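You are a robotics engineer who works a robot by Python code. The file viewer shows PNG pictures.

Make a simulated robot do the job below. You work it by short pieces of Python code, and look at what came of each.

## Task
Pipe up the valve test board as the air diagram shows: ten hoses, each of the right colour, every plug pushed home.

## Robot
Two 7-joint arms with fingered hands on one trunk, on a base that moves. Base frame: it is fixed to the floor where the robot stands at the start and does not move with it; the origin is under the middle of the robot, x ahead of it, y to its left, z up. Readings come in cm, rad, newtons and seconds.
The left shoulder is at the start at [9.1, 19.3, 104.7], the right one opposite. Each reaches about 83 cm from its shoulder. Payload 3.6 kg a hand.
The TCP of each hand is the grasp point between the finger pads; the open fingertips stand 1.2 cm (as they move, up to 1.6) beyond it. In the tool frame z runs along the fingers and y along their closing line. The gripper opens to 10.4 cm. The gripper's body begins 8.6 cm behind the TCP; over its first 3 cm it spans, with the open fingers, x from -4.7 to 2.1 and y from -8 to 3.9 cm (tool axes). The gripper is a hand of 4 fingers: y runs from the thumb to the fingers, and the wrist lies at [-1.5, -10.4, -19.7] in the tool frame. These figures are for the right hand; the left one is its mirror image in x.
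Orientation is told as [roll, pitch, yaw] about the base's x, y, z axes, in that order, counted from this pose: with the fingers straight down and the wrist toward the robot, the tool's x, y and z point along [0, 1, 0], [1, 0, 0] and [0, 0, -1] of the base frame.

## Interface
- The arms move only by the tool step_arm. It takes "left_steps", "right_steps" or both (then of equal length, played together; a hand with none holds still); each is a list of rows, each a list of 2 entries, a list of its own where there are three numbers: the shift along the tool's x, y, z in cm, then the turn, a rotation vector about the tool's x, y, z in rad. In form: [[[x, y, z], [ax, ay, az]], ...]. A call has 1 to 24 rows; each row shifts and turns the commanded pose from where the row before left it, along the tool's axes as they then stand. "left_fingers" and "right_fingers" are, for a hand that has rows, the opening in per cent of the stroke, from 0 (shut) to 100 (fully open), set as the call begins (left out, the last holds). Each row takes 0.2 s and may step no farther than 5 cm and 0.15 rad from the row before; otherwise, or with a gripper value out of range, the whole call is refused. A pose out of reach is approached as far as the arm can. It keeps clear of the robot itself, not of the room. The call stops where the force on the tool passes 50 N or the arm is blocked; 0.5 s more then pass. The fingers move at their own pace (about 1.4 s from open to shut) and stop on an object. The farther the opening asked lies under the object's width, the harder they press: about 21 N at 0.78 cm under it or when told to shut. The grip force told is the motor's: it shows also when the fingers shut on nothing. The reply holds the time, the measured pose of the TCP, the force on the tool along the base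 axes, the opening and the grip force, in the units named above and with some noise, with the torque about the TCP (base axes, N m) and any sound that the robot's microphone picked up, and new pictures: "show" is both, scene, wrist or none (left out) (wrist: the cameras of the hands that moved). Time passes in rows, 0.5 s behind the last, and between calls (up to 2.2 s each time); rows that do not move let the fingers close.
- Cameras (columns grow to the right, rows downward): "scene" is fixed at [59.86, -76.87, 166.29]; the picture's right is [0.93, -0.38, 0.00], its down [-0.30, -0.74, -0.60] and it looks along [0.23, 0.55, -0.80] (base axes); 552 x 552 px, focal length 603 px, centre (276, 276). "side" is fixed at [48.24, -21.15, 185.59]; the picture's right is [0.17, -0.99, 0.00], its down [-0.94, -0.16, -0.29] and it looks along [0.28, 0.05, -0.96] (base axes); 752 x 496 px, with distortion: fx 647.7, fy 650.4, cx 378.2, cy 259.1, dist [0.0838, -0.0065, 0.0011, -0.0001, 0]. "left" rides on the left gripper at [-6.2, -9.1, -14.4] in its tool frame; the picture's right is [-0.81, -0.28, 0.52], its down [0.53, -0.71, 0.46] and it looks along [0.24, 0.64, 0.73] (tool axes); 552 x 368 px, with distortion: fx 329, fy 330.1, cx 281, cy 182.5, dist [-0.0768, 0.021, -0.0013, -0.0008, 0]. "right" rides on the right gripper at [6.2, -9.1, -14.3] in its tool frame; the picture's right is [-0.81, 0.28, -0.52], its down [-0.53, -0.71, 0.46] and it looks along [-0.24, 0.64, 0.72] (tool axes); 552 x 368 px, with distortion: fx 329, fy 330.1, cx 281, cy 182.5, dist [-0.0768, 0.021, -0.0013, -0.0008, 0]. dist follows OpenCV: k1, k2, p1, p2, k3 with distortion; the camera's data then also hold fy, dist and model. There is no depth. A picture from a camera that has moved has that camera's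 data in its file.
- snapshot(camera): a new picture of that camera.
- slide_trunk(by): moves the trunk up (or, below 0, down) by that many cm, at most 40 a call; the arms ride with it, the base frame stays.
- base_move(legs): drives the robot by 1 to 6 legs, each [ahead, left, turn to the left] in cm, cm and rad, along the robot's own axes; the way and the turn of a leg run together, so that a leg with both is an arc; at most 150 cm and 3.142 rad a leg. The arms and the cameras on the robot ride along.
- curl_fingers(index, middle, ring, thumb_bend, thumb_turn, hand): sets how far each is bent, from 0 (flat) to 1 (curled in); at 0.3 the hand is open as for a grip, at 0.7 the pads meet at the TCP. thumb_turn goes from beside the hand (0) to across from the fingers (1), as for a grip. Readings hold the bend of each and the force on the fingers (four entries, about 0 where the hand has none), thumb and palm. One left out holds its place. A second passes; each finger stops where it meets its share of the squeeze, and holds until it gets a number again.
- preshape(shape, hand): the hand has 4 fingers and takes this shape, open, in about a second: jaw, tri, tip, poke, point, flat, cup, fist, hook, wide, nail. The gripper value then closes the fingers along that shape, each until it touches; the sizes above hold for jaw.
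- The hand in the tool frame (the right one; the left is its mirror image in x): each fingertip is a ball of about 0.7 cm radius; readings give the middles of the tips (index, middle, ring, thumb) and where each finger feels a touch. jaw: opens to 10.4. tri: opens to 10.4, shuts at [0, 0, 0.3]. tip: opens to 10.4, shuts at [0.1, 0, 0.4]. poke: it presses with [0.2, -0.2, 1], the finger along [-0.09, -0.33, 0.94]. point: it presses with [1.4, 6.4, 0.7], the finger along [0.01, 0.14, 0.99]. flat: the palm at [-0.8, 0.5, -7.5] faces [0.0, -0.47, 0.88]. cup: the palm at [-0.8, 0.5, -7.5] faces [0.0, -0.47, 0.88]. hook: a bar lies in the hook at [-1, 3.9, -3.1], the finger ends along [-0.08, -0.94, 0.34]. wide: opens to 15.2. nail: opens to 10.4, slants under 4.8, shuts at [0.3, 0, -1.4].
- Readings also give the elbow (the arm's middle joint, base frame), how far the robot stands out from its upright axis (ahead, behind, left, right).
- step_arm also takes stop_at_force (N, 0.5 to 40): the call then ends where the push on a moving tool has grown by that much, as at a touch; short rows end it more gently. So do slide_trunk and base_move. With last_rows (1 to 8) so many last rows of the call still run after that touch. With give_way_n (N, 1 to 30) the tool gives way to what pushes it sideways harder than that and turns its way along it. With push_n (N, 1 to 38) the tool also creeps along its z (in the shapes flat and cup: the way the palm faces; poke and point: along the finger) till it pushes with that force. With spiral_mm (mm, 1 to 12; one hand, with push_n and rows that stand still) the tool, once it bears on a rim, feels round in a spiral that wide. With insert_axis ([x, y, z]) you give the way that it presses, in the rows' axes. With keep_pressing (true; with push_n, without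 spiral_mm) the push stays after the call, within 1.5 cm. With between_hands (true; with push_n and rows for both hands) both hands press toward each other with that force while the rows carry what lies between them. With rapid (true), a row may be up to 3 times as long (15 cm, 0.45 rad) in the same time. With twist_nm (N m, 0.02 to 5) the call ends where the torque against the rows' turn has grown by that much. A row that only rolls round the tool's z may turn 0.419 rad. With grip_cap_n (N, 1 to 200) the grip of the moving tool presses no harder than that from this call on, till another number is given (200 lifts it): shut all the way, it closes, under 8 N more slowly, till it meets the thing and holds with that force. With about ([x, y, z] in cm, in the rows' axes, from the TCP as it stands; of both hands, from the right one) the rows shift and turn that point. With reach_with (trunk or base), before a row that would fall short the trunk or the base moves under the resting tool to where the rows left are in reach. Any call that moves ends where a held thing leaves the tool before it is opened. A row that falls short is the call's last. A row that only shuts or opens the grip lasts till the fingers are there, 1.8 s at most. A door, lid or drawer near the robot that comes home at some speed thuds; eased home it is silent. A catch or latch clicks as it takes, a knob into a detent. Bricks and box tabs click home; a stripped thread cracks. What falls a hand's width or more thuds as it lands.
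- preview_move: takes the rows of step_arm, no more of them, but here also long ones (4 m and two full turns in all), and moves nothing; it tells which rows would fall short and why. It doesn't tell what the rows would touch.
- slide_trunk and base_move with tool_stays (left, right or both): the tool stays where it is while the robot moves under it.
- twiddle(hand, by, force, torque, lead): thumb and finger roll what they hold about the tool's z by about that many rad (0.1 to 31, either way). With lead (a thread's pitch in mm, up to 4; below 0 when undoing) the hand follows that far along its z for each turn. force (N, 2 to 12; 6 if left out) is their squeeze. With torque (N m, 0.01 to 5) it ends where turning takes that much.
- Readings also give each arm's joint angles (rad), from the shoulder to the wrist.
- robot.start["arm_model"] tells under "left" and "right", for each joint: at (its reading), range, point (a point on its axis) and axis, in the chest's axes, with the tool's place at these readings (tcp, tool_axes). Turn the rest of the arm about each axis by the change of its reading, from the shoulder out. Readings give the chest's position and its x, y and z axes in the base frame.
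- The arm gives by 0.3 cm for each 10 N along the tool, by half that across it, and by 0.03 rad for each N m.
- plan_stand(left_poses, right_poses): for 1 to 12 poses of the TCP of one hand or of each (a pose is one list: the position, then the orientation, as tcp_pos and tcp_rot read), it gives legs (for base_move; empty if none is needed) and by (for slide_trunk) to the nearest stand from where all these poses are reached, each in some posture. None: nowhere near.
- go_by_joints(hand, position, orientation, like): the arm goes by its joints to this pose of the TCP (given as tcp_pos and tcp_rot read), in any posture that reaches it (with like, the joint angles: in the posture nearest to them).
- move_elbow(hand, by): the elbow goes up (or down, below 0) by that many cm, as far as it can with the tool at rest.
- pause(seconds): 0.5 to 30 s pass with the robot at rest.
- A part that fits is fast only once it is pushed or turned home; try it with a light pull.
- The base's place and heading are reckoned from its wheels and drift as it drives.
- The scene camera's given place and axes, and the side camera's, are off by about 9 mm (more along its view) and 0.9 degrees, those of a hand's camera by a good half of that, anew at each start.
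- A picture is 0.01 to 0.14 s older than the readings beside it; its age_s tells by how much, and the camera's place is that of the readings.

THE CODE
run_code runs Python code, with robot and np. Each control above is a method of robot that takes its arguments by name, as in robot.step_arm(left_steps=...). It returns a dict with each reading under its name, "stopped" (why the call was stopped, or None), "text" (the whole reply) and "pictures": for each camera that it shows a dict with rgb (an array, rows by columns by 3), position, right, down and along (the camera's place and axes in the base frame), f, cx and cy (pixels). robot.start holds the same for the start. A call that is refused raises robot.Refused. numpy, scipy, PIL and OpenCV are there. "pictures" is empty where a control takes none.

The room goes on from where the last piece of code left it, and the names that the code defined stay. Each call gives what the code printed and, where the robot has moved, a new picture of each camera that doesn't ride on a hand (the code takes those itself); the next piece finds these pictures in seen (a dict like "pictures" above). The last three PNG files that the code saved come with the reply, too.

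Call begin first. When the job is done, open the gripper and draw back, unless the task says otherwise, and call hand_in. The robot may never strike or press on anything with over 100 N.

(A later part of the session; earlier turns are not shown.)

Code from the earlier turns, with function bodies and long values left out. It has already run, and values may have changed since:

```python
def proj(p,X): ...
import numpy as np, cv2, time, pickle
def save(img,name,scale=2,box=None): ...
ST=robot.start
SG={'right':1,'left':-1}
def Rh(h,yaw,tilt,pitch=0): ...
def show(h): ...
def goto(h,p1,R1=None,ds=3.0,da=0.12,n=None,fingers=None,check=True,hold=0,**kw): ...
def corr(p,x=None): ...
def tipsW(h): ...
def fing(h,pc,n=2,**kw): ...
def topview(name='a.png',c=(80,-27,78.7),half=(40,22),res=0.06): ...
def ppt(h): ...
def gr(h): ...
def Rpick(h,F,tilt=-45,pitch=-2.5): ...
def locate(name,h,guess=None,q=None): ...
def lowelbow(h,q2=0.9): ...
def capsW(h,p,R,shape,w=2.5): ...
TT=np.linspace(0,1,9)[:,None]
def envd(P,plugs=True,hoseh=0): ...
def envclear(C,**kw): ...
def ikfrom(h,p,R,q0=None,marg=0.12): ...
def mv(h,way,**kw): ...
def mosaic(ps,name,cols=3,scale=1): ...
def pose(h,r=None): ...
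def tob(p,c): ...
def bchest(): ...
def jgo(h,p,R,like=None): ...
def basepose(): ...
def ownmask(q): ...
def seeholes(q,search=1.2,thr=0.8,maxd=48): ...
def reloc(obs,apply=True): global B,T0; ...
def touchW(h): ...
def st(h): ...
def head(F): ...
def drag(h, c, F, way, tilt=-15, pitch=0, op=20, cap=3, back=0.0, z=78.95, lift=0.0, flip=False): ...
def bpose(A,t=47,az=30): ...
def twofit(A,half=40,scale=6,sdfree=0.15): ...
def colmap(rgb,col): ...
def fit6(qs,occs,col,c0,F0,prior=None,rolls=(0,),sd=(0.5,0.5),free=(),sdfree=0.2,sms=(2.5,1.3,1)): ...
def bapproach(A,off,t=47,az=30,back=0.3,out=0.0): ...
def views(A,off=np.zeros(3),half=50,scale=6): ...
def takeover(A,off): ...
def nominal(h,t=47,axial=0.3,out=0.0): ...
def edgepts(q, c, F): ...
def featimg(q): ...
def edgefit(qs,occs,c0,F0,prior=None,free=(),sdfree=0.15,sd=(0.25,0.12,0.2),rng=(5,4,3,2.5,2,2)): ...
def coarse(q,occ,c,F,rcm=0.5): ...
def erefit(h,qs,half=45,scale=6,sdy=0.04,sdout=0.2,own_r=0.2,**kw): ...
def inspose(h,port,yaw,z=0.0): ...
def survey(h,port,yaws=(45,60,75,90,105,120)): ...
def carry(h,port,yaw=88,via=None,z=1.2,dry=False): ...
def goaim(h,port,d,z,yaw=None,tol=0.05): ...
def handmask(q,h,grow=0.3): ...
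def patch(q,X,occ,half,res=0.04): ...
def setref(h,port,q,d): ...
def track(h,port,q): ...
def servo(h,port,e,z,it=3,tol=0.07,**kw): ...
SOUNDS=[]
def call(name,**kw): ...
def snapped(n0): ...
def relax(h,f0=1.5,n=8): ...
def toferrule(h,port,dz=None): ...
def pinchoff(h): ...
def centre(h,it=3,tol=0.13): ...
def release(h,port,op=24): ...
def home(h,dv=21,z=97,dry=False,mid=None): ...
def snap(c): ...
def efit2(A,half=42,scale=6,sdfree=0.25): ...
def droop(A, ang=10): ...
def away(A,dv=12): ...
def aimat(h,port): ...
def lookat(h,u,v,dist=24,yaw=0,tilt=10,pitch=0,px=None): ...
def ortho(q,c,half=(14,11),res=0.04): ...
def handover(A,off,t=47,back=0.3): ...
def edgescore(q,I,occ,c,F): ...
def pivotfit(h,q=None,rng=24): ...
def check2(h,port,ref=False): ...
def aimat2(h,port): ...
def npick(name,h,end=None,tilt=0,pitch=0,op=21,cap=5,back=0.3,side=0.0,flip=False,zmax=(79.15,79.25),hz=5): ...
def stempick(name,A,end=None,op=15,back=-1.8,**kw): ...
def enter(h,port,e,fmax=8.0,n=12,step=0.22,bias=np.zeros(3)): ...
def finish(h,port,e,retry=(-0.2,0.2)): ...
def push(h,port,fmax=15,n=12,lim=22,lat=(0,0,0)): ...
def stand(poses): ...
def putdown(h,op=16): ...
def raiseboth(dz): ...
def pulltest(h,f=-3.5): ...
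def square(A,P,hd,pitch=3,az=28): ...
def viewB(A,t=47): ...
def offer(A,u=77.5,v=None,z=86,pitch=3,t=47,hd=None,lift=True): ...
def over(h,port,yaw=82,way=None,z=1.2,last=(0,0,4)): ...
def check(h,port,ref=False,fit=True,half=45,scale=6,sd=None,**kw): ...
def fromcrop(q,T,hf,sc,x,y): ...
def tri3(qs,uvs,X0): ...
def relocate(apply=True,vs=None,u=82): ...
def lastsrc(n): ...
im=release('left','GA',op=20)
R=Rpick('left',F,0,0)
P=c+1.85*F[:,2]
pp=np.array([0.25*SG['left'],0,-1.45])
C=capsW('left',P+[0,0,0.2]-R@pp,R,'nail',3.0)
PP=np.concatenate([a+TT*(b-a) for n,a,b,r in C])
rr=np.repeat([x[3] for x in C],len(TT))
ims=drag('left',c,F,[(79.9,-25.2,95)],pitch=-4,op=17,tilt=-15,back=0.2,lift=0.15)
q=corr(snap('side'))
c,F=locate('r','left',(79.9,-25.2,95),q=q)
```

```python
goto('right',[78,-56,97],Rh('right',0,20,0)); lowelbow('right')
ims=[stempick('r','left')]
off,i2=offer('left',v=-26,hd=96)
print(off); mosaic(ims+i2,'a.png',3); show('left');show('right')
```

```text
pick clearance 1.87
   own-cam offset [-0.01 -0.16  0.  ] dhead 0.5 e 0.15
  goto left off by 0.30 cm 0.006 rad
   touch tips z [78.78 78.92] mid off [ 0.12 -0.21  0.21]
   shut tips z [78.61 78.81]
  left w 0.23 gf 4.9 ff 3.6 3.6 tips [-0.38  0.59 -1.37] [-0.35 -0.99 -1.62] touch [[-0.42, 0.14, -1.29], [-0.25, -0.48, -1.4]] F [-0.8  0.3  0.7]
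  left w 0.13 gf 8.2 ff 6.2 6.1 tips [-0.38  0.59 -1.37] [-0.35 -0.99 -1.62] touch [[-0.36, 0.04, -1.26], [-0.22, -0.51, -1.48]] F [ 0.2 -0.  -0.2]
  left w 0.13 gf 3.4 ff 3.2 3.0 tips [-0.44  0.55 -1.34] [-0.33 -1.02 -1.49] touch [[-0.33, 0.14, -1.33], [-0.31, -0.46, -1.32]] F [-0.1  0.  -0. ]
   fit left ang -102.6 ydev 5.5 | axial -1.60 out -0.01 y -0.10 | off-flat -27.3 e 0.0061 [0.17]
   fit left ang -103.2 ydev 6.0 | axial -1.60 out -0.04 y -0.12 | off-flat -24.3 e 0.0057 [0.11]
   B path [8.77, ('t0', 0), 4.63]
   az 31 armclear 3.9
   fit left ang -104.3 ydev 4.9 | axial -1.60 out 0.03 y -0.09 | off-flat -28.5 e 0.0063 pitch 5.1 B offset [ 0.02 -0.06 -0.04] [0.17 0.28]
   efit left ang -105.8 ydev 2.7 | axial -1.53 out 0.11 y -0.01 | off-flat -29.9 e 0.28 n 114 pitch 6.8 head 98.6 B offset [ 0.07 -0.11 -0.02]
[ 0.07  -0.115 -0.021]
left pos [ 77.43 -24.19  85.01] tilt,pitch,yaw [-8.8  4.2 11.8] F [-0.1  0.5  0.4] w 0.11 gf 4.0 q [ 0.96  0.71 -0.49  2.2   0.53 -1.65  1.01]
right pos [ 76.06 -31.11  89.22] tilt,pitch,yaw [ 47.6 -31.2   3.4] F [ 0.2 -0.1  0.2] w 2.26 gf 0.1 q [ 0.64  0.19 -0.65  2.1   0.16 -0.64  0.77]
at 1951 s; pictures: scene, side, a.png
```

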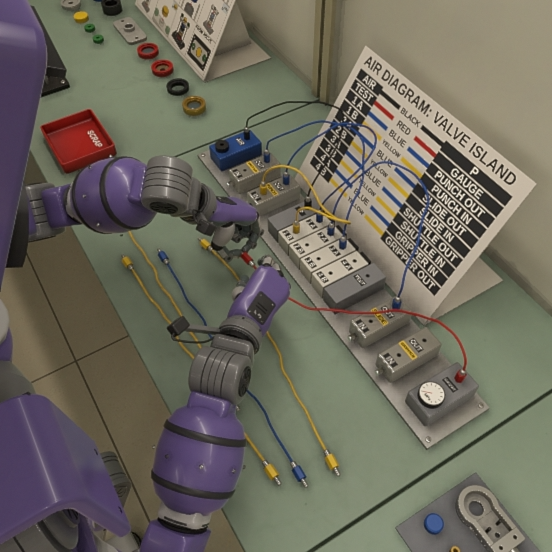

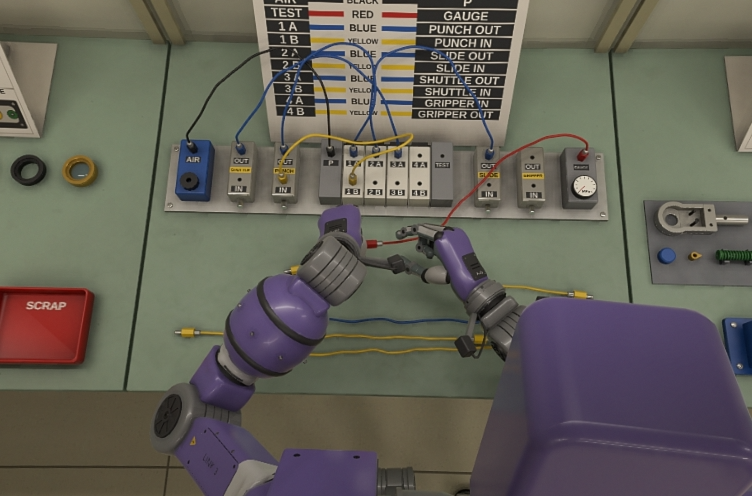

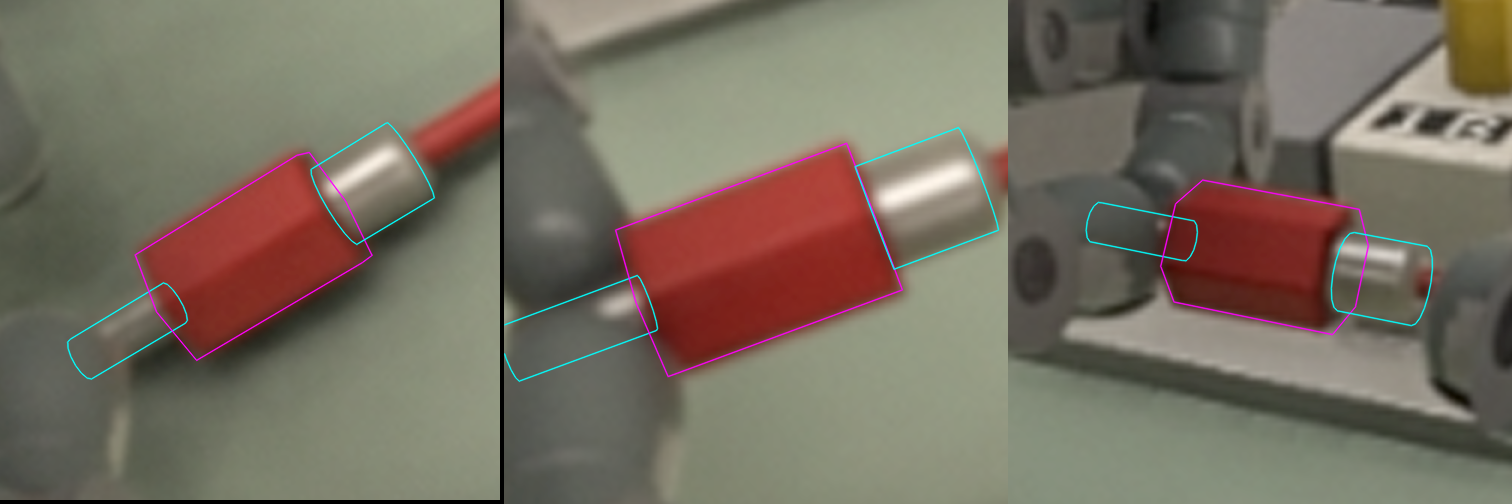

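```python
ims=handover('left',off,t=45)
away('left'); show('left')
survey('right','TEST',(60,70,80,90,100))
mosaic(ims,'a.png',3); show('right')
```

```text
az 26 clear (0.63, 'i0', 'i0') (6.43, 't0', 0)
   efit left ang -106.5 ydev 2.7 | axial -1.52 out 0.14 y 0.01 | off-flat -29.4 e 0.33 n 115 pitch 7.4 head 98.5 B offset [ 0.02 -0.09 -0.06]
   B off [ 0.07  0.09 -0.08] ang 0.8
   armclear 2.4
  right w 0.69 gf 2.7 ff 3.8 3.9 tips [0.14 1.07 0.36] [ 0.05 -1.3   0.39] touch [[0.01, 0.57, 0.53], [0.03, -0.68, 0.43]] F [-0.2 -0.1 -0.1]
  left w 0.14 gf 4.2 ff 3.4 3.3 tips [-0.44  0.55 -1.34] [-0.32 -1.07 -1.49] touch [[-0.43, 0.05, -1.31], [-0.29, -0.5, -1.35]] F [ 0.1 -0.1 -0.1]
  right w 0.59 gf 9.1 ff 9.2 9.2 tips [0.23 1.04 0.43] [ 0.08 -1.17  0.28] touch [[0.19, 0.51, 0.38], [0.12, -0.74, 0.32]] F [-0.1  0.2  0.3]
  right w 0.59 gf 8.8 ff 9.1 9.2 tips [0.23 1.04 0.43] [ 0.08 -1.17  0.28] touch [[0.18, 0.61, 0.39], [0.14, -0.66, 0.3]] F [-0.7  0.1 -0.7]
   efit right ang 43.0 ydev -3.7 | axial 0.24 out -0.12 y 0.04 | off-flat -2.3 e 0.36 n 109 [array([0.02, 0.04, 0.02])]
left pos [ 79.04 -10.    94.9 ] tilt,pitch,yaw [-15.5   0.1   5.1] F [ 0.5 -0.4  0.2] w 1.64 gf 0.1 q [ 0.84  1.06  0.01  2.04  1.11 -1.4   0.62]
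60 (0.89, 't0', 1) (1.9, 't1', 1) (1.9, 't1', 1) [ 1.56  0.24 -1.23  1.46  0.27 -0.99 -0.  ] [ 1.71  0.28 -1.45  1.46  0.33 -0.94  0.18]
70 (0.89, 't0', 1) (1.9, 't1', 1) (1.9, 't1', 1) [ 1.62  0.32 -1.31  1.47  0.45 -0.81 -0.14] [ 1.71  0.34 -1.44  1.47  0.47 -0.77 -0.02]
80 (0.89, 't0', 1) (1.9, 't1', 1) (1.9, 't1', 1) [ 1.72  0.39 -1.44  1.45  0.7  -0.61 -0.31] [ 1.73  0.39 -1.45  1.45  0.7  -0.6  -0.3 ]
90 (0.89, 't0', 1) (1.9, 't1', 1) (1.9, 't1', 1) [ 1.91  0.41 -1.71  1.39  1.11 -0.35 -0.57] [ 1.79  0.42 -1.53  1.39  1.1  -0.45 -0.7 ]
100 (0.89, 't0', 1) (1.9, 't1', 1) (1.9, 't1', 1) [ 2.3   0.21 -2.45  1.29  0.99  0.24  0.01] [ 1.79  0.42 -1.51  1.29  1.64 -0.47 -1.33]
right pos [ 77.56 -26.6   86.15] tilt,pitch,yaw [ 52.1 -25.5   5.4] F [-0.   0.5  0.1] w 0.59 gf 9.1 q [ 0.74  0.13 -0.7   1.88  0.3  -0.56  0.77]
at 1965 s; pictures: scene, side, a.png
```

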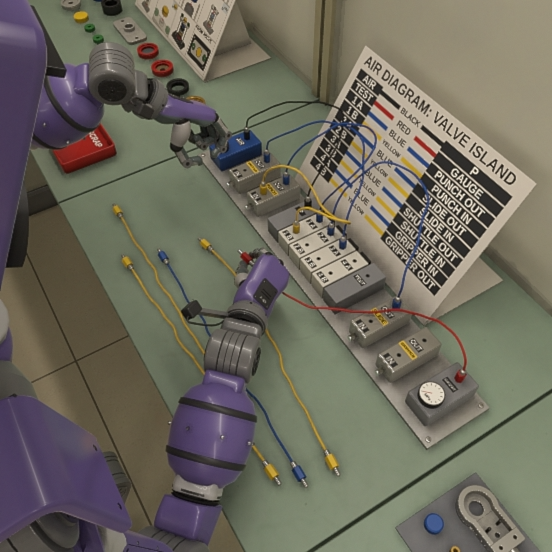

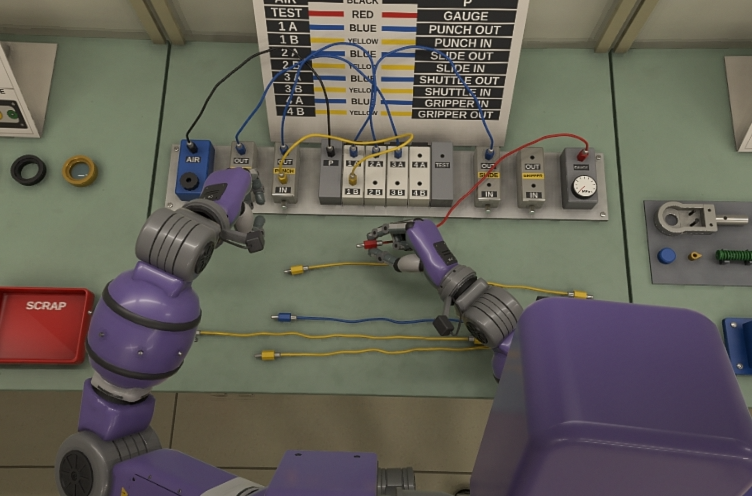

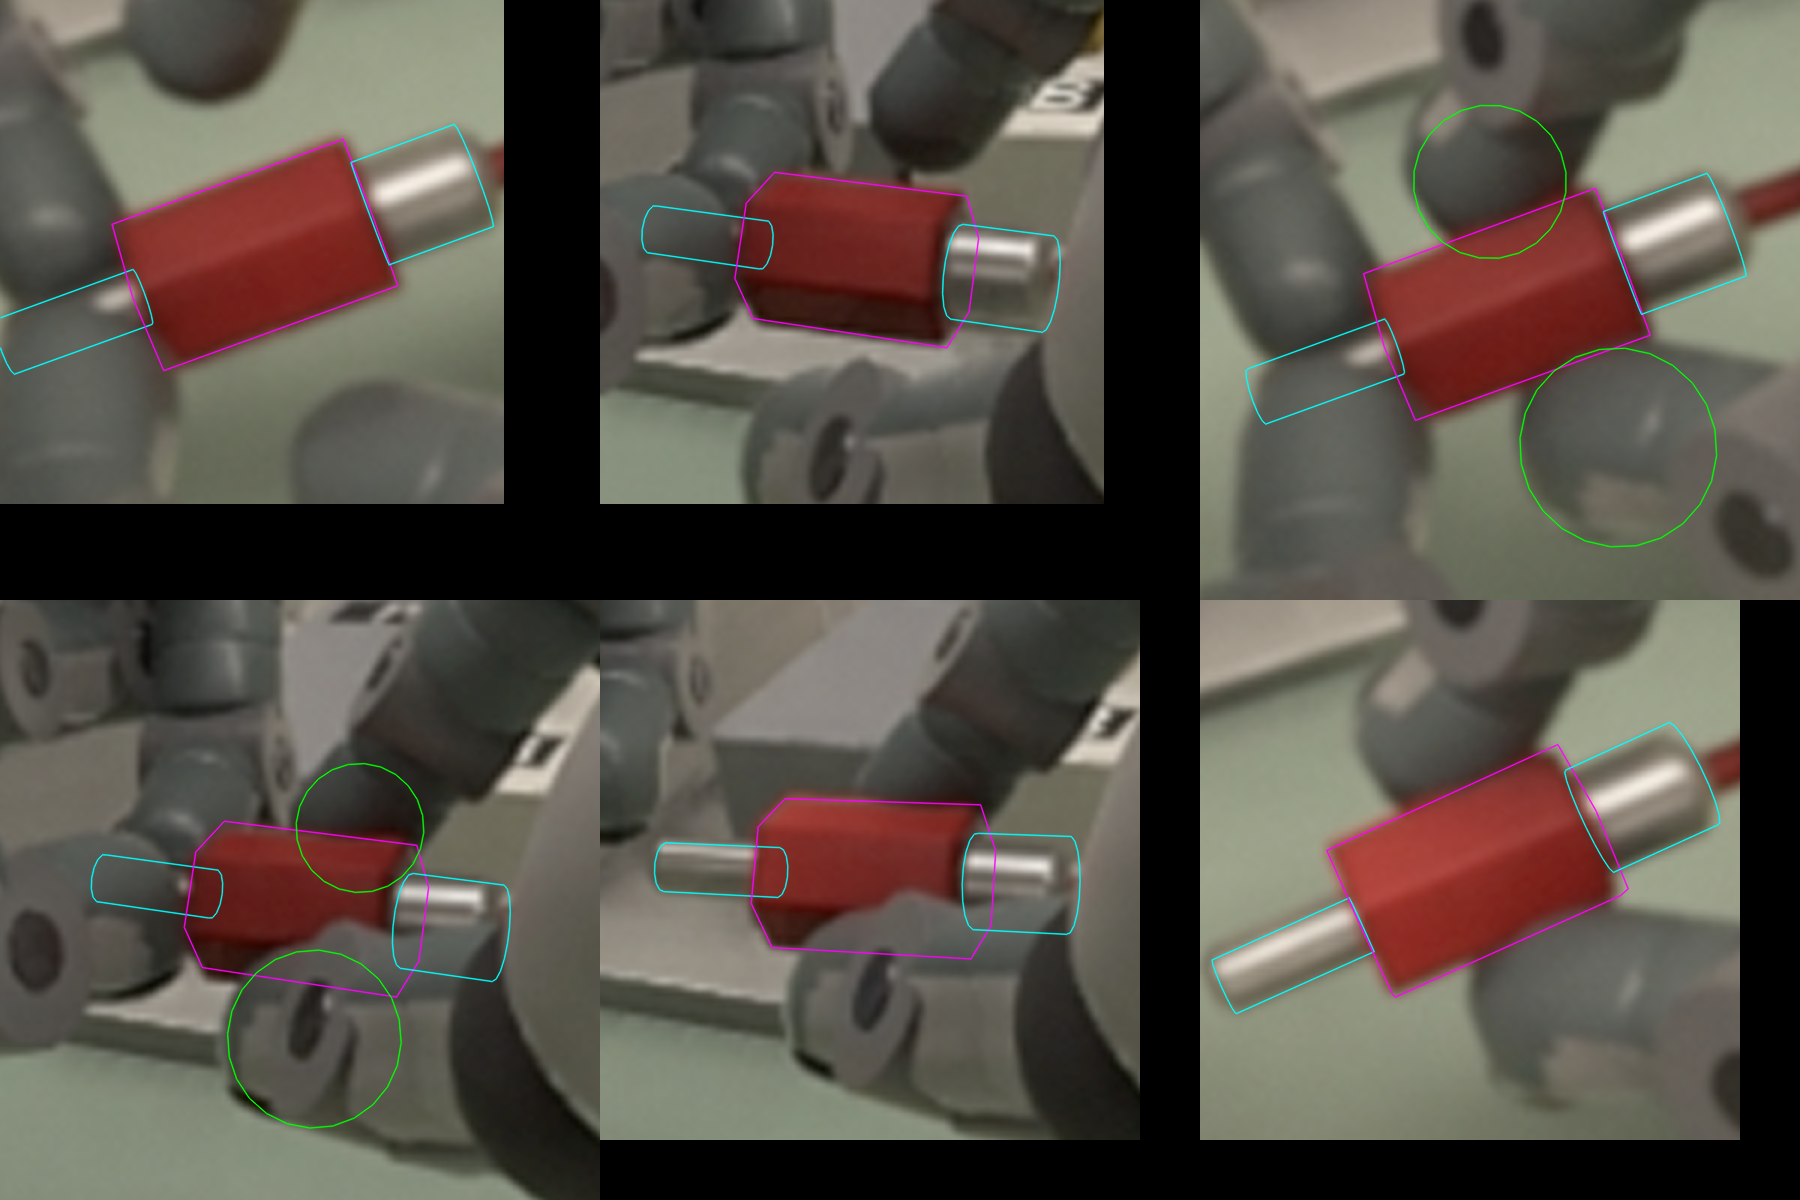

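```python
ims=over('right','TEST',80,[((82,-29,95),0.3),((87,-35,101),0.75),((91.5,-38.3,99),1)],last=(0,-0.3,4))
e,d,i2=aimat('right','TEST'); print(e,d)
mosaic(ims+i2,'a.png',3)
```

```text
path [2.9, ('t0', 1), 17.14]
  right w 0.53 gf 9.7 ff 9.2 9.1 tips [0.23 1.04 0.43] [ 0.08 -1.17  0.28] touch [[0.17, 0.56, 0.41], [0.12, -0.73, 0.51]] F [ 0.3 -0.2  0.4]
right pos [ 94.96 -37.73  86.55] tilt,pitch,yaw [-42.8  -4.   80.1] F [ 0.3 -0.2  0.4] w 0.53 gf 9.7 q [ 1.58  0.36 -1.21  1.46  0.71 -0.72 -0.51]
   pivot [(0.486, np.float64(6.0), 0.1, 0.075), (0.483, np.float64(4.0), 0.1, 0.075), (0.479, np.float64(4.0), 0, 0.075)]
   efit right ang 48.2 ydev -4.9 | axial 0.28 out -0.07 y -0.00 | off-flat -2.6 e 0.63 n 55 []
   pivoted 5.2, kept 2.2
   efit right ang 45.2 ydev -4.1 | axial 0.26 out -0.05 y 0.02 | off-flat -2.7 e 0.51 n 53 []
   cam shift [ 0.07 -0.01  0.09] ['2B', '3B', '4A', '4B', 'TEST'] tip-port [-0.01  0.05  1.17] axis [-0.041  0.006 -0.999]
   efit right ang 45.0 ydev -3.5 | axial 0.26 out -0.04 y 0.04 | off-flat -3.0 e 0.42 n 52 []
   cam shift [ 0.06 -0.05  0.06] 0.96 tip-port [ 0.03 -0.02  0.34] axis [-0.041  0.014 -0.999]
[ 0.029 -0.016  0.338] [ 0.059 -0.051  0.062]
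at 1975 s; pictures: scene, side, a.png
```

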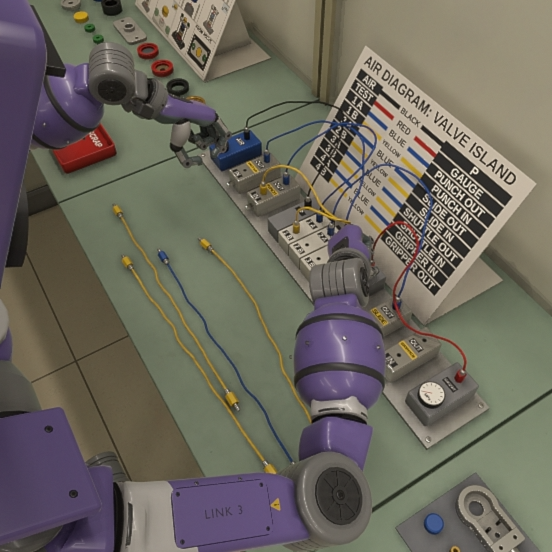

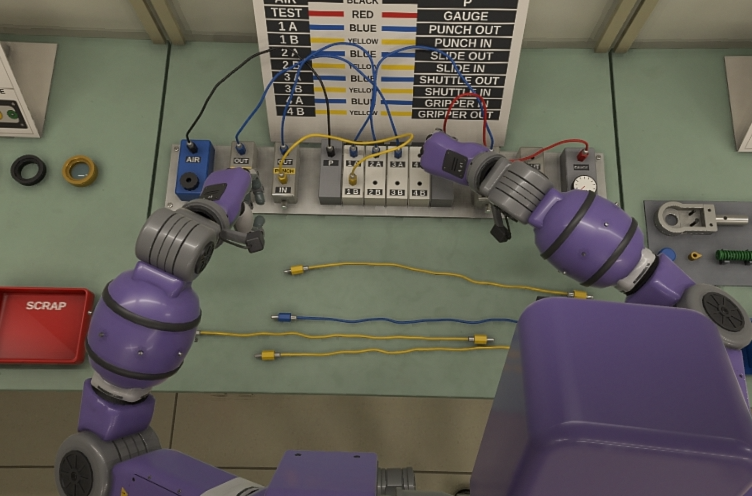

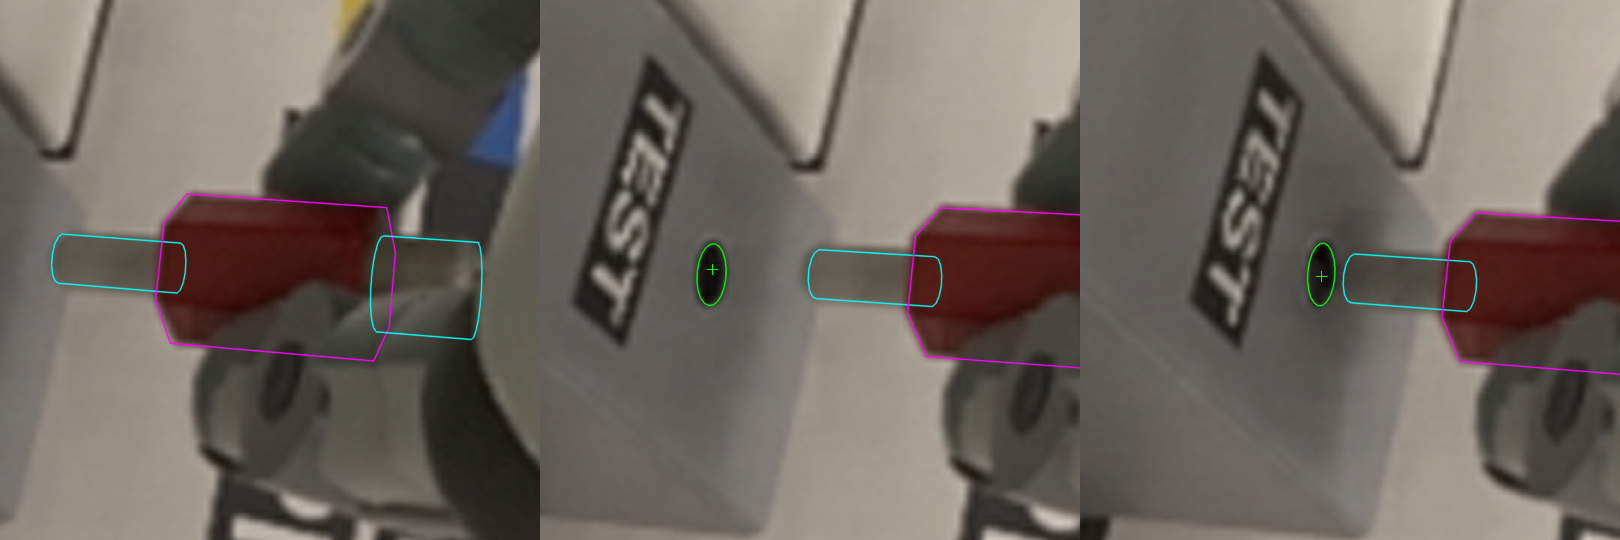

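```python
ok,ims=finish('right','TEST',e); print(ok,SOUNDS[-2:])
if ok:
    ims.append(release('right','TEST',op=19)); home('right',dv=33,z=96,mid=(80,-50,99))
    topview('b.png',c=(88,-42,82.6),half=(28,16),res=0.05)
mosaic(ims,'a.png',3)
```

```text
tip [0.07 0.   0.1 ] F [ 0.1  0.2 -0. ] w 0.49 0.94
   tip [ 0.   -0.02 -0.  ] F [-0.6 -0.3  0.8] w 0.45 0.96
   tip [-0.01 -0.02 -0.24] F [-0.3 -0.5  2.7] w 0.45 0.93
   tip [-0.11 -0.03 -0.27] F [-0.2 -0.4  3.5] w 0.45 0.94
   tip [-0.04  0.03 -0.55] F [-0.1 -0.4  3.4] w 0.45 0.92
   tip [ 0.02  0.06 -0.65] F [-0.8 -0.7  6.2] w 0.49 0.92
   tip [-0.06  0.04 -0.7 ] F [-0.8 -0.9  8. ] w 0.49 0.93
   pp [ 94.97 -37.98  85.64] F [-0.1  0.4  0.3] w 0.45 ff 4.6 3.8 touch [ 95.06 -37.53  85.56] [ 94.72 -38.43  85.57]
   pinch off [-0.07  0.01  0.  ] span 0.96
   pp [ 94.91 -37.78  85.61] F [-0.1 -0.2  4. ] w 0.38 ff 9.5 9.4 touch [ 95.   -37.28  85.51] [ 94.87 -38.28  85.53]
   pp [ 95.   -37.92  85.59] F [-0.9  0.1  7.2] w 0.37 ff 10.4 10.5 touch [ 95.05 -37.41  85.49] [ 94.94 -38.38  85.46]
   pp [ 94.99 -37.83  85.48] F [-0.2  0.3 10.1] w 0.37 ff 10.7 11.8 touch [ 95.15 -37.26  85.33] [ 94.82 -38.32  85.43]
   pp [ 94.97 -37.88  85.36] F [-1.3 -1.6 13.1] w 0.32 ff 9.9 13.2 touch [ 95.04 -37.34  85.19] [ 94.86 -38.33  85.21]
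  [ heard: snap ]
   pp [ 94.89 -37.99  85.03] F [-1.  -1.  11.2] w 0.32 ff 10.4 12.3 touch [ 94.99 -37.49  84.9 ] [ 94.79 -38.45  84.92]
   pp [ 94.87 -38.    85.  ] F [-0.8 -0.9 14.8] w 0.32 ff 11.4 12.9 touch [ 94.92 -37.36  84.89] [ 94.76 -38.51  84.84]
True [(1884.1, 'heard: snap'), (1996.4, 'heard: snap')]
   pull -1.8 N z 85.99
right pos [ 88.08 -37.4   92.92] tilt,pitch,yaw [-43.4  -4.3  80.2] F [-0.2  0.1 -0.4] w 1.84 gf 0.1 q [ 1.59  0.45 -1.15  1.84  0.62 -0.98 -0.32]
right pos [ 80.37 -74.77  96.45] tilt,pitch,yaw [14.7 -0.1  0.2] F [-0.4  0.7  0.2] w 1.84 gf 0.0 q [ 0.99  0.95  0.01  1.91  1.13 -1.53  0.41]
at 2019 s; pictures: scene, side, b.png, a.png
```

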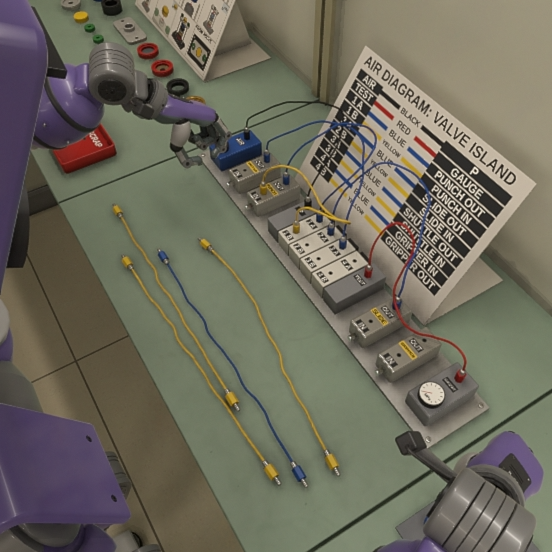

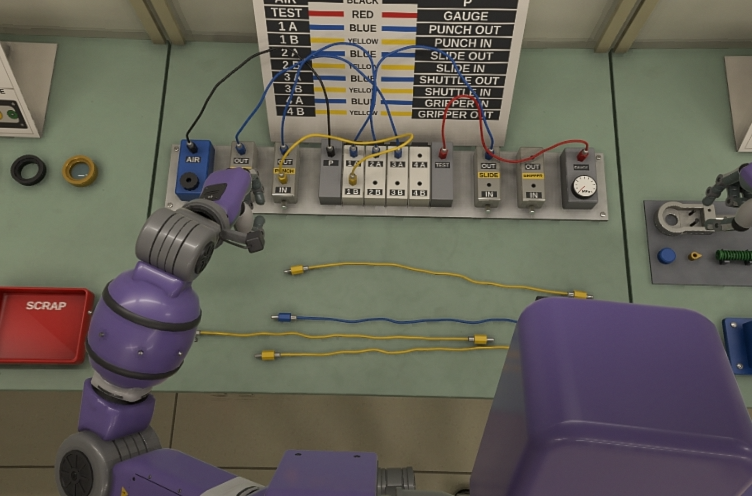

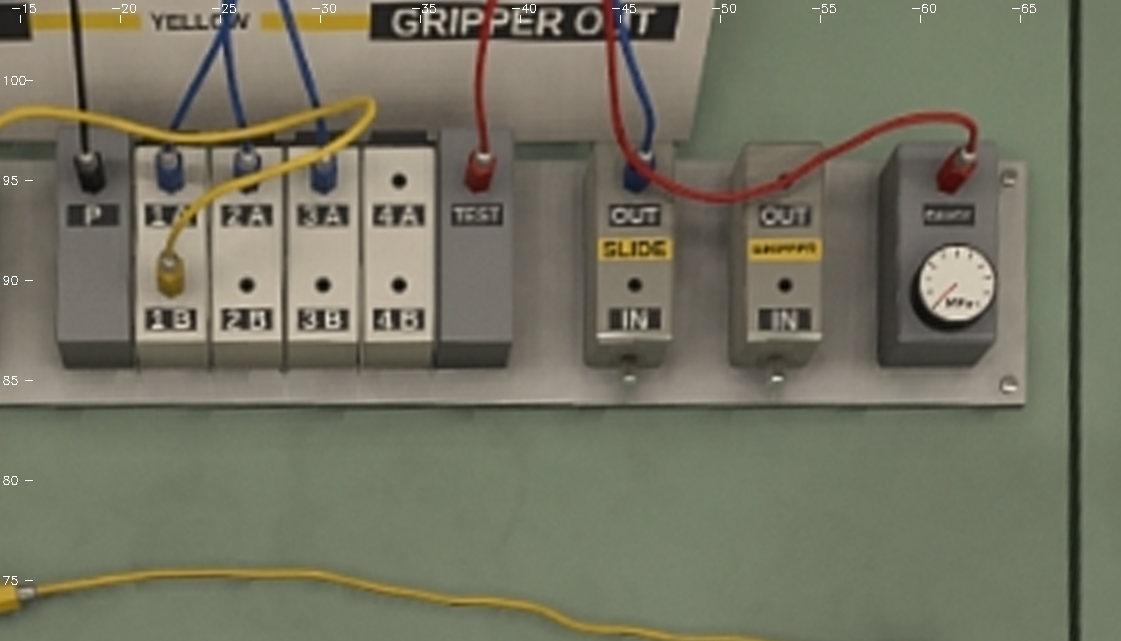

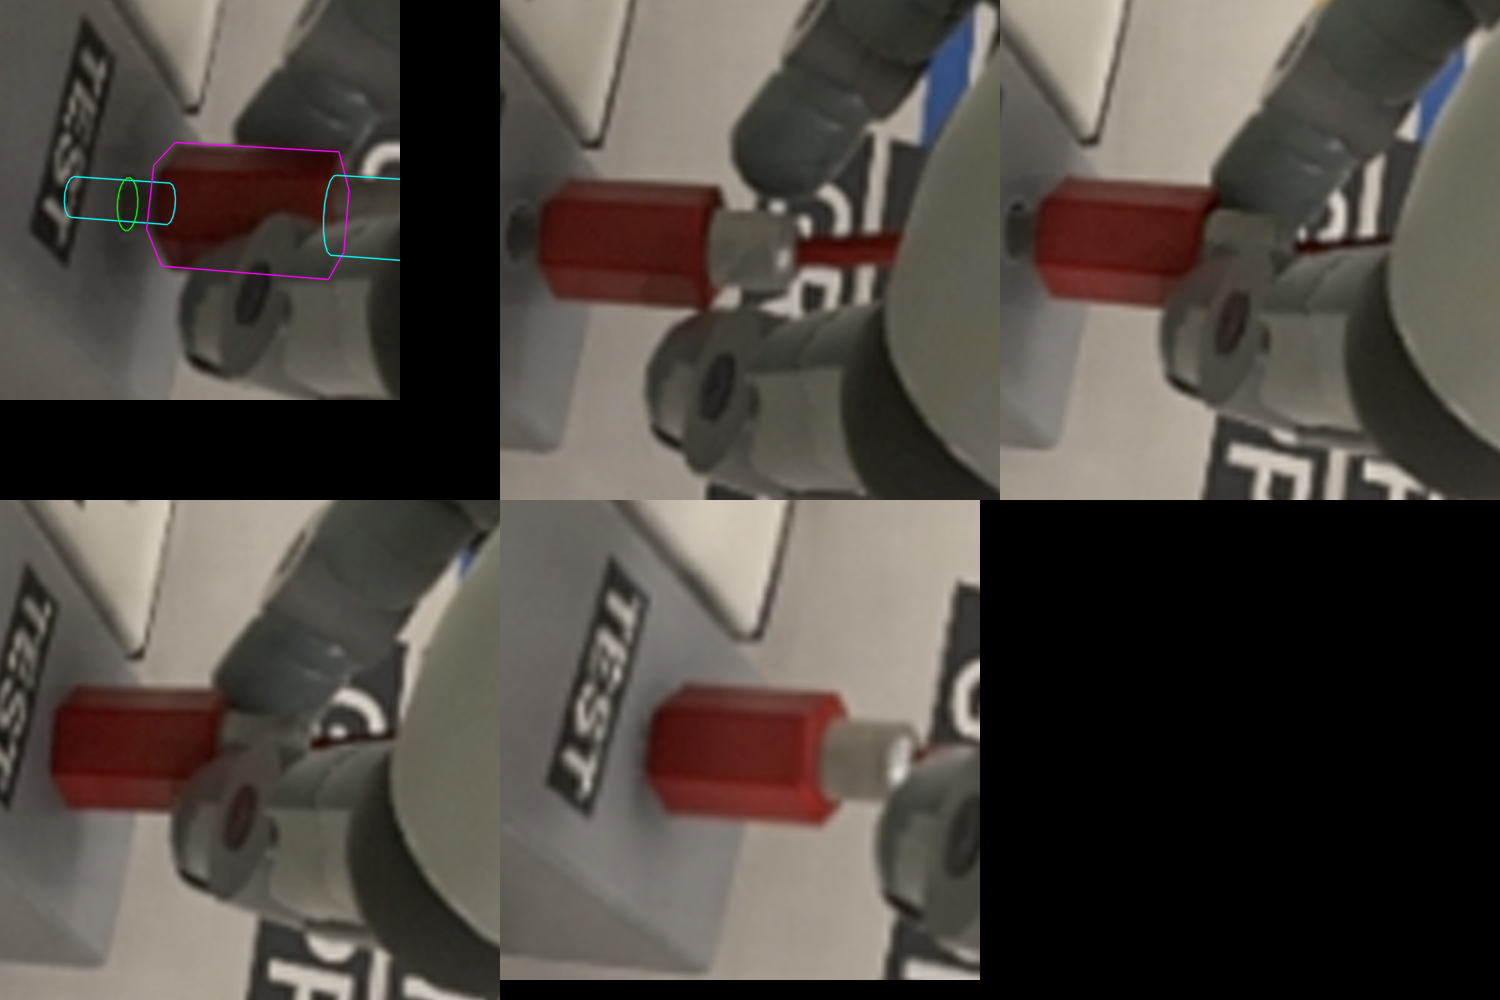

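```python
for n in ['tri3','fromcrop','proj','ray','warp','colmask']:
    print(lastsrc(n)[:900])
qs=corr(snap('side')); qc=corr(snap('scene'))
def crop(q,X,half,sc):
    px=proj(q,np.array([X]))[0]; x,y=int(px[0]),int(px[1]); im=q['rgb'][max(0,y-half):y+half,max(0,x-half):x+half]
    return cv2.resize(im,None,fx=sc,fy=sc,interpolation=cv2.INTER_CUBIC)
try:
    mosaic([crop(qs,(95,-49,89),90,4),crop(qc,(95,-49,89),90,4)],'a.png',2)
except Exception as ex: print(ex)
```

```text
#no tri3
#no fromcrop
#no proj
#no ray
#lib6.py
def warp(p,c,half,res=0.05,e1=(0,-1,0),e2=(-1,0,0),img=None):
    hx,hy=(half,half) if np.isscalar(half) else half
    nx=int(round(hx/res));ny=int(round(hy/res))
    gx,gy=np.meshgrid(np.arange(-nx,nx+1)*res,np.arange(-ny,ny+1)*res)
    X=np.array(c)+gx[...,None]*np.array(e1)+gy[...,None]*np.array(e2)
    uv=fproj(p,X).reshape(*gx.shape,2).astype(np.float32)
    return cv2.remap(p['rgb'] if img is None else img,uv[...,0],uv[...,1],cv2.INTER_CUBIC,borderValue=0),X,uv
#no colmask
at 2019 s; pictures: a.png
```

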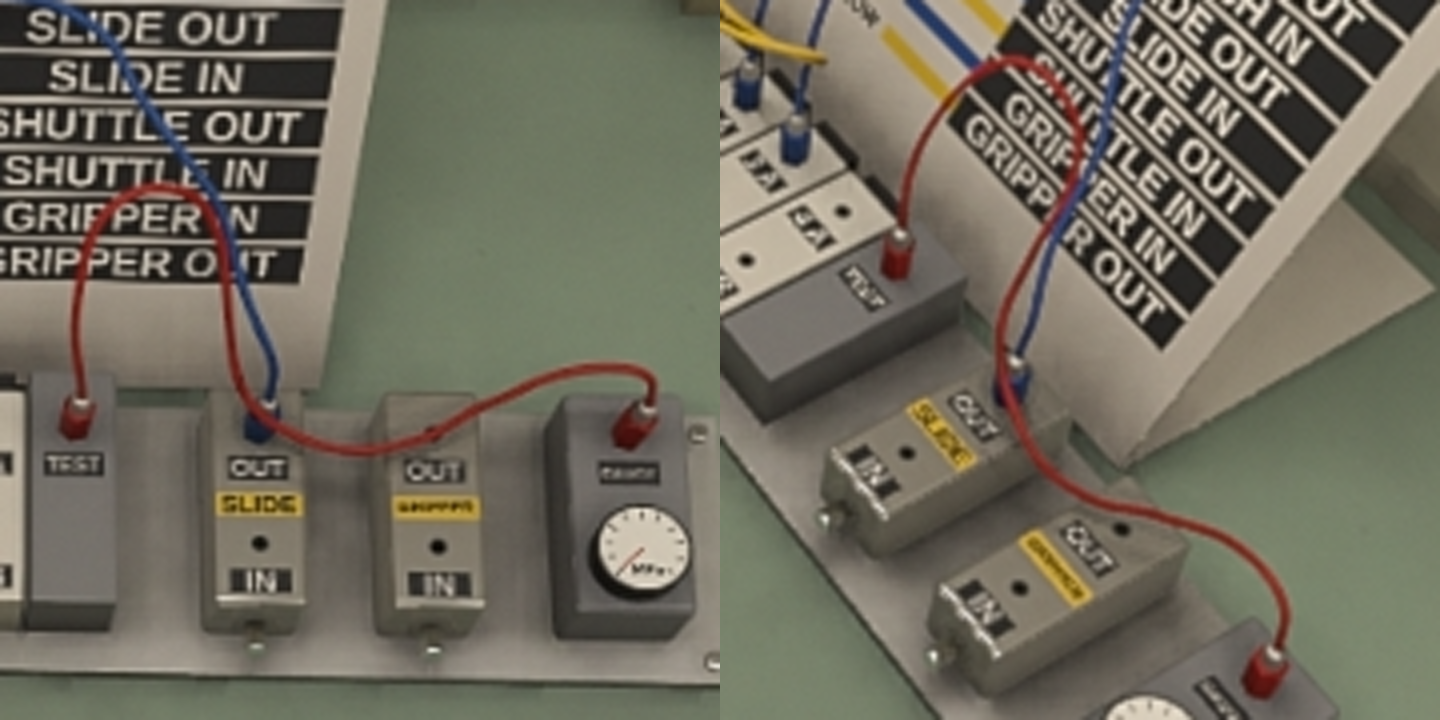

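```python
from scipy.optimize import least_squares
def uncrop(q,X,half,sc,pts):
    px=proj(q,np.array([X]))[0]; x,y=int(px[0]),int(px[1]); return (np.array(pts,float)+0.5)/sc-0.5+[x-half,y-half]
def dens(P,n=400):
    P=np.array(P,float); s=np.r_[0,np.cumsum(np.linalg.norm(np.diff(P,axis=0),axis=1))]; t=np.linspace(0,s[-1],n)
    return np.c_[[np.interp(t,s,P[:,k]) for k in range(P.shape[1])]].T
def curve3(views,init,n=24):
    P0=dens(init,n); L=[(q,dens(p,1500)) for q,p in views]
    def res(x):
        P=np.vstack([P0[0],x.reshape(-1,3),P0[-1]]); r=[]
        for q,p in L:
            uv=proj(q,P); dd=np.linalg.norm(uv[:,None]-p[None],axis=2); r.append(dd.min(1))
            uvd=proj(q,dens(P,300)); r.append(0.5*np.linalg.norm(uvd[:,None]-p[None,::50],axis=2).min(0))
        sg=np.linalg.norm(np.diff(P,axis=0),axis=1); r.append(3*(sg-sg.mean())); r.append(0.6*np.diff(P,2,axis=0).ravel())
        return np.concatenate(r)
    s=least_squares(res,P0[1:-1].ravel(),max_nfev=60); P=np.vstack([P0[0],s.x.reshape(-1,3),P0[-1]]); print('len',np.linalg.norm(np.diff(P,axis=0),axis=1).sum().round(1),'cost',round(s.cost,1)); return P
a=uncrop(qs,(95,-49,89),90,4,[(82,400),(76,320),(85,250),(115,200),(160,186),(200,200),(222,240),(230,330),(245,390),(290,435),(360,452),(435,432),(520,390),(595,367),(645,375),(652,402)])
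b=uncrop(qc,(95,-49,89),90,4,[(182,232),(192,160),(225,100),(285,60),(335,75),(362,125),(355,190),(315,250),(283,320),(288,400),(330,470),(400,505),(490,535),(550,575),(567,615),(557,650)])
RP=curve3([(qs,a),(qc,b)],[(95,-37.8,85.8),(96,-38,92),(99,-41,96),(98,-44,93),(94,-46,87),(93,-50,86),(94,-56,88),(95,-60,89),(95,-61.4,85.8)])
print(RP.round(1))
```

```text
len 43.6 cost 6.8
[[ 95.  -37.8  85.8]
 [ 95.1 -37.6  87.7]
 [ 95.3 -37.3  89.7]
 [ 96.2 -37.2  91.4]
 [ 97.5 -37.3  92.9]
 [ 98.5 -38.1  94.4]
 [ 99.3 -39.8  94.9]
 [ 99.7 -41.2  93.9]
 [ 99.4 -42.3  92.4]
 [ 98.7 -43.1  90.9]
 [ 97.4 -43.4  89.6]
 [ 96.2 -43.9  88.1]
 [ 95.  -44.5  86.8]
 [ 94.3 -45.8  85.5]
 [ 93.6 -47.4  84.9]
 [ 93.3 -49.3  84.7]
 [ 93.5 -51.2  84.8]
 [ 93.9 -53.   85.3]
 [ 94.6 -54.6  85.9]
 [ 95.2 -56.2  86.6]
 [ 95.3 -57.8  87.6]
 [ 95.  -59.3  88.5]
 [ 95.3 -60.8  87.5]
 [ 95.  -61.4  85.8]]
at 2019 s; pictures: none, as the robot has not moved
```

```python
h='right'; pp=ppt(h); print(ST[h+'_shape'],pp)
for tilt in(0,15,25):
  for pitch in(0,-10,10,20):
    R=Rh(h,0,tilt,pitch); P=np.array([93.3,-49.5,83.5]); C=capsW(h,P-R@pp,R,'tip',4.0)
    PP=np.concatenate([a+TT*(b-a) for n,a,b,r in C])
    print(tilt,pitch,R[:,2].round(2),envclear(C),envclear(C,hoseh=14),'umax %.1f'%PP[:,0].max(), None if ikfrom(h,P-R@pp,R) is None else ikfrom(h,P-R@pp,R).round(2))
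```

```text
tip [-0.015 -0.09   0.345]
0 0 [ 0.  0. -1.] (0.09, 't0', 1) (0.09, 't0', 1) umax 97.2 [ 1.41  0.29 -0.79  1.44  0.38 -1.42  0.69]
0 -10 [ 0.17  0.   -0.98] (-0.25, 't0', 1) (-0.25, 't0', 1) umax 96.4 [ 1.29  0.31 -0.75  1.59  0.19 -1.32  0.74]
0 10 [-0.17  0.   -0.98] (-0.18, 'i0', 1) (-0.18, 'i0', 1) umax 98.6 [ 1.52  0.24 -0.8   1.24  0.53 -1.49  0.62]
0 20 [-0.34  0.   -0.94] (-0.52, 'i0', 1) (-0.52, 'i0', 1) umax 99.9 [ 1.64  0.15 -0.82  0.97  0.65 -1.53  0.52]
15 0 [ 0.    0.26 -0.97] (0.1, 't0', 1) (0.1, 't0', 1) umax 97.2 [ 1.32  0.34 -0.64  1.47  0.54 -1.27  0.67]
15 -10 [ 0.17  0.26 -0.95] (-0.24, 't0', 1) (-0.24, 't0', 1) umax 96.4 [ 1.19  0.36 -0.6   1.6   0.39 -1.15  0.68]
15 10 [-0.17  0.26 -0.95] (-0.17, 'i0', 1) (-0.17, 'i0', 1) umax 98.5 [ 1.43  0.3  -0.66  1.29  0.67 -1.38  0.63]
15 20 [-0.33  0.26 -0.91] (-0.52, 'i0', 1) (-0.52, 'i0', 1) umax 99.7 [ 1.56  0.23 -0.68  1.04  0.77 -1.46  0.57]
25 0 [ 0.    0.42 -0.91] (0.1, 't0', 1) (0.1, 't0', 1) umax 97.2 [ 1.25  0.35 -0.53  1.46  0.67 -1.18  0.62]
25 -10 [ 0.16  0.42 -0.89] (-0.24, 't0', 1) (-0.24, 't0', 1) umax 96.4 [ 1.13  0.37 -0.5   1.58  0.56 -1.03  0.61]
25 10 [-0.16  0.42 -0.89] (-0.17, 'i0', 1) (-0.17, 'i0', 1) umax 98.4 [ 1.37  0.32 -0.57  1.3   0.77 -1.3   0.62]
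25 20 [-0.31  0.42 -0.85] (-0.51, 'i0', 1) (-0.51, 'i0', 1) umax 99.5 [ 1.49  0.27 -0.59  1.08  0.86 -1.4   0.59]
at 2019 s; pictures: none, as the robot has not moved
```

```python
R=Rh(h,0,12,0); fing(h,28,2,grip_cap_n=3)
mv(h,[(np.array([88,-55,97.]),R),(np.array([93.0,-49.8,91.]),R),(np.array([93.2,-49.6,87.]),R)],ds=2,da=0.1,hold=2); show(h)
q=corr(snap(h)); im=q['rgb'].copy()
for p in proj(q,dens(RP,60)):
    if 0<p[0]<552 and 0<p[1]<368: cv2.circle(im,(int(p[0]),int(p[1])),1,(0,255,0),-1)
save(im,'a.png',2); print(tipsW(h).round(2))
```

```text
right pos [ 93.09 -49.51  87.27] tilt,pitch,yaw [12.   0.3 -0.3] F [ 0.5 -0.  -0.2] w 2.77 gf 0.1 q [ 1.38  0.33 -0.65  1.51  0.53 -1.39  0.69]
[[ 95.18 -49.44  86.81]
 [ 90.86 -49.48  86.95]]
at 2024 s; pictures: scene, side, a.png
```

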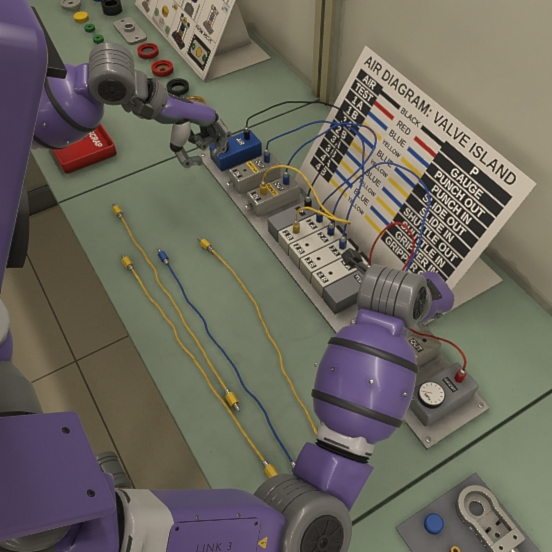

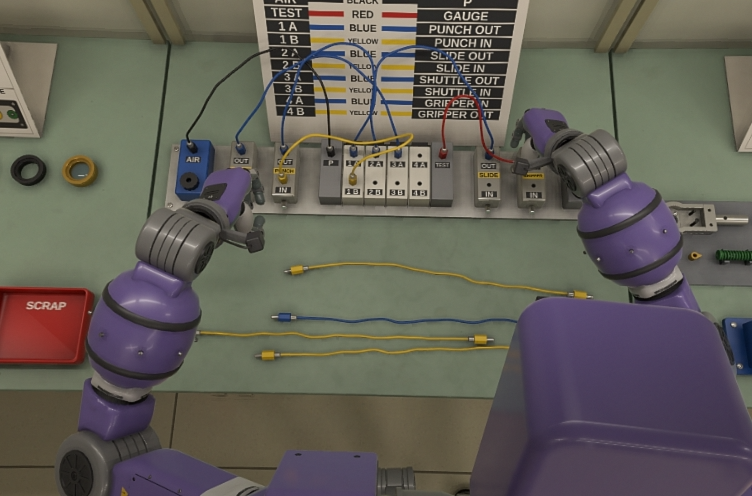

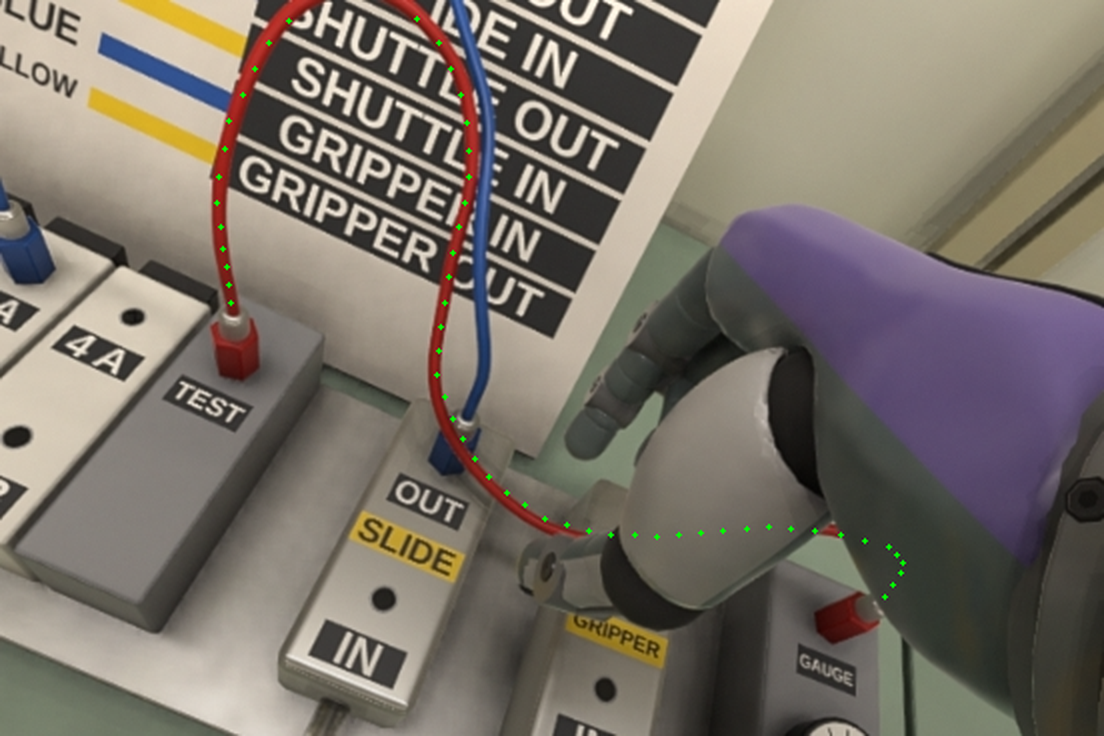

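```python
mv(h,[(np.array([93.3,-49.5,83.35]),R)],ds=0.4,hold=1,stop_at_force=2.5); st(h)
fing(h,0,6,grip_cap_n=2); gr(h); ims=[snap(h)['rgb']]
mv(h,[(np.array([93.6,-50.3,88.]),R),(np.array([94.3,-51.5,92.]),R)],ds=0.6,hold=1,stop_at_force=3); gr(h); ims.append(snap(h)['rgb'])
mosaic(ims,'a.png',2)
```

```text
pp [ 93.42 -49.67  83.36] F [-0.2  0.2 -1.1] w 2.77 ff 0.0 0.1 touch None None
  right w 0.00 gf 2.2 ff 0.1 0.1 tips [0.02 0.71 0.46] [ 0.   -0.7   0.51] touch [None, None] F [-0.1  0.  -0.1]
  right w 0.00 gf 2.4 ff 0.1 0.0 tips [0.02 0.71 0.46] [ 0.   -0.7   0.51] touch [None, None] F [0.3 0.7 0.5]
at 2033 s; pictures: scene, side, a.png
```

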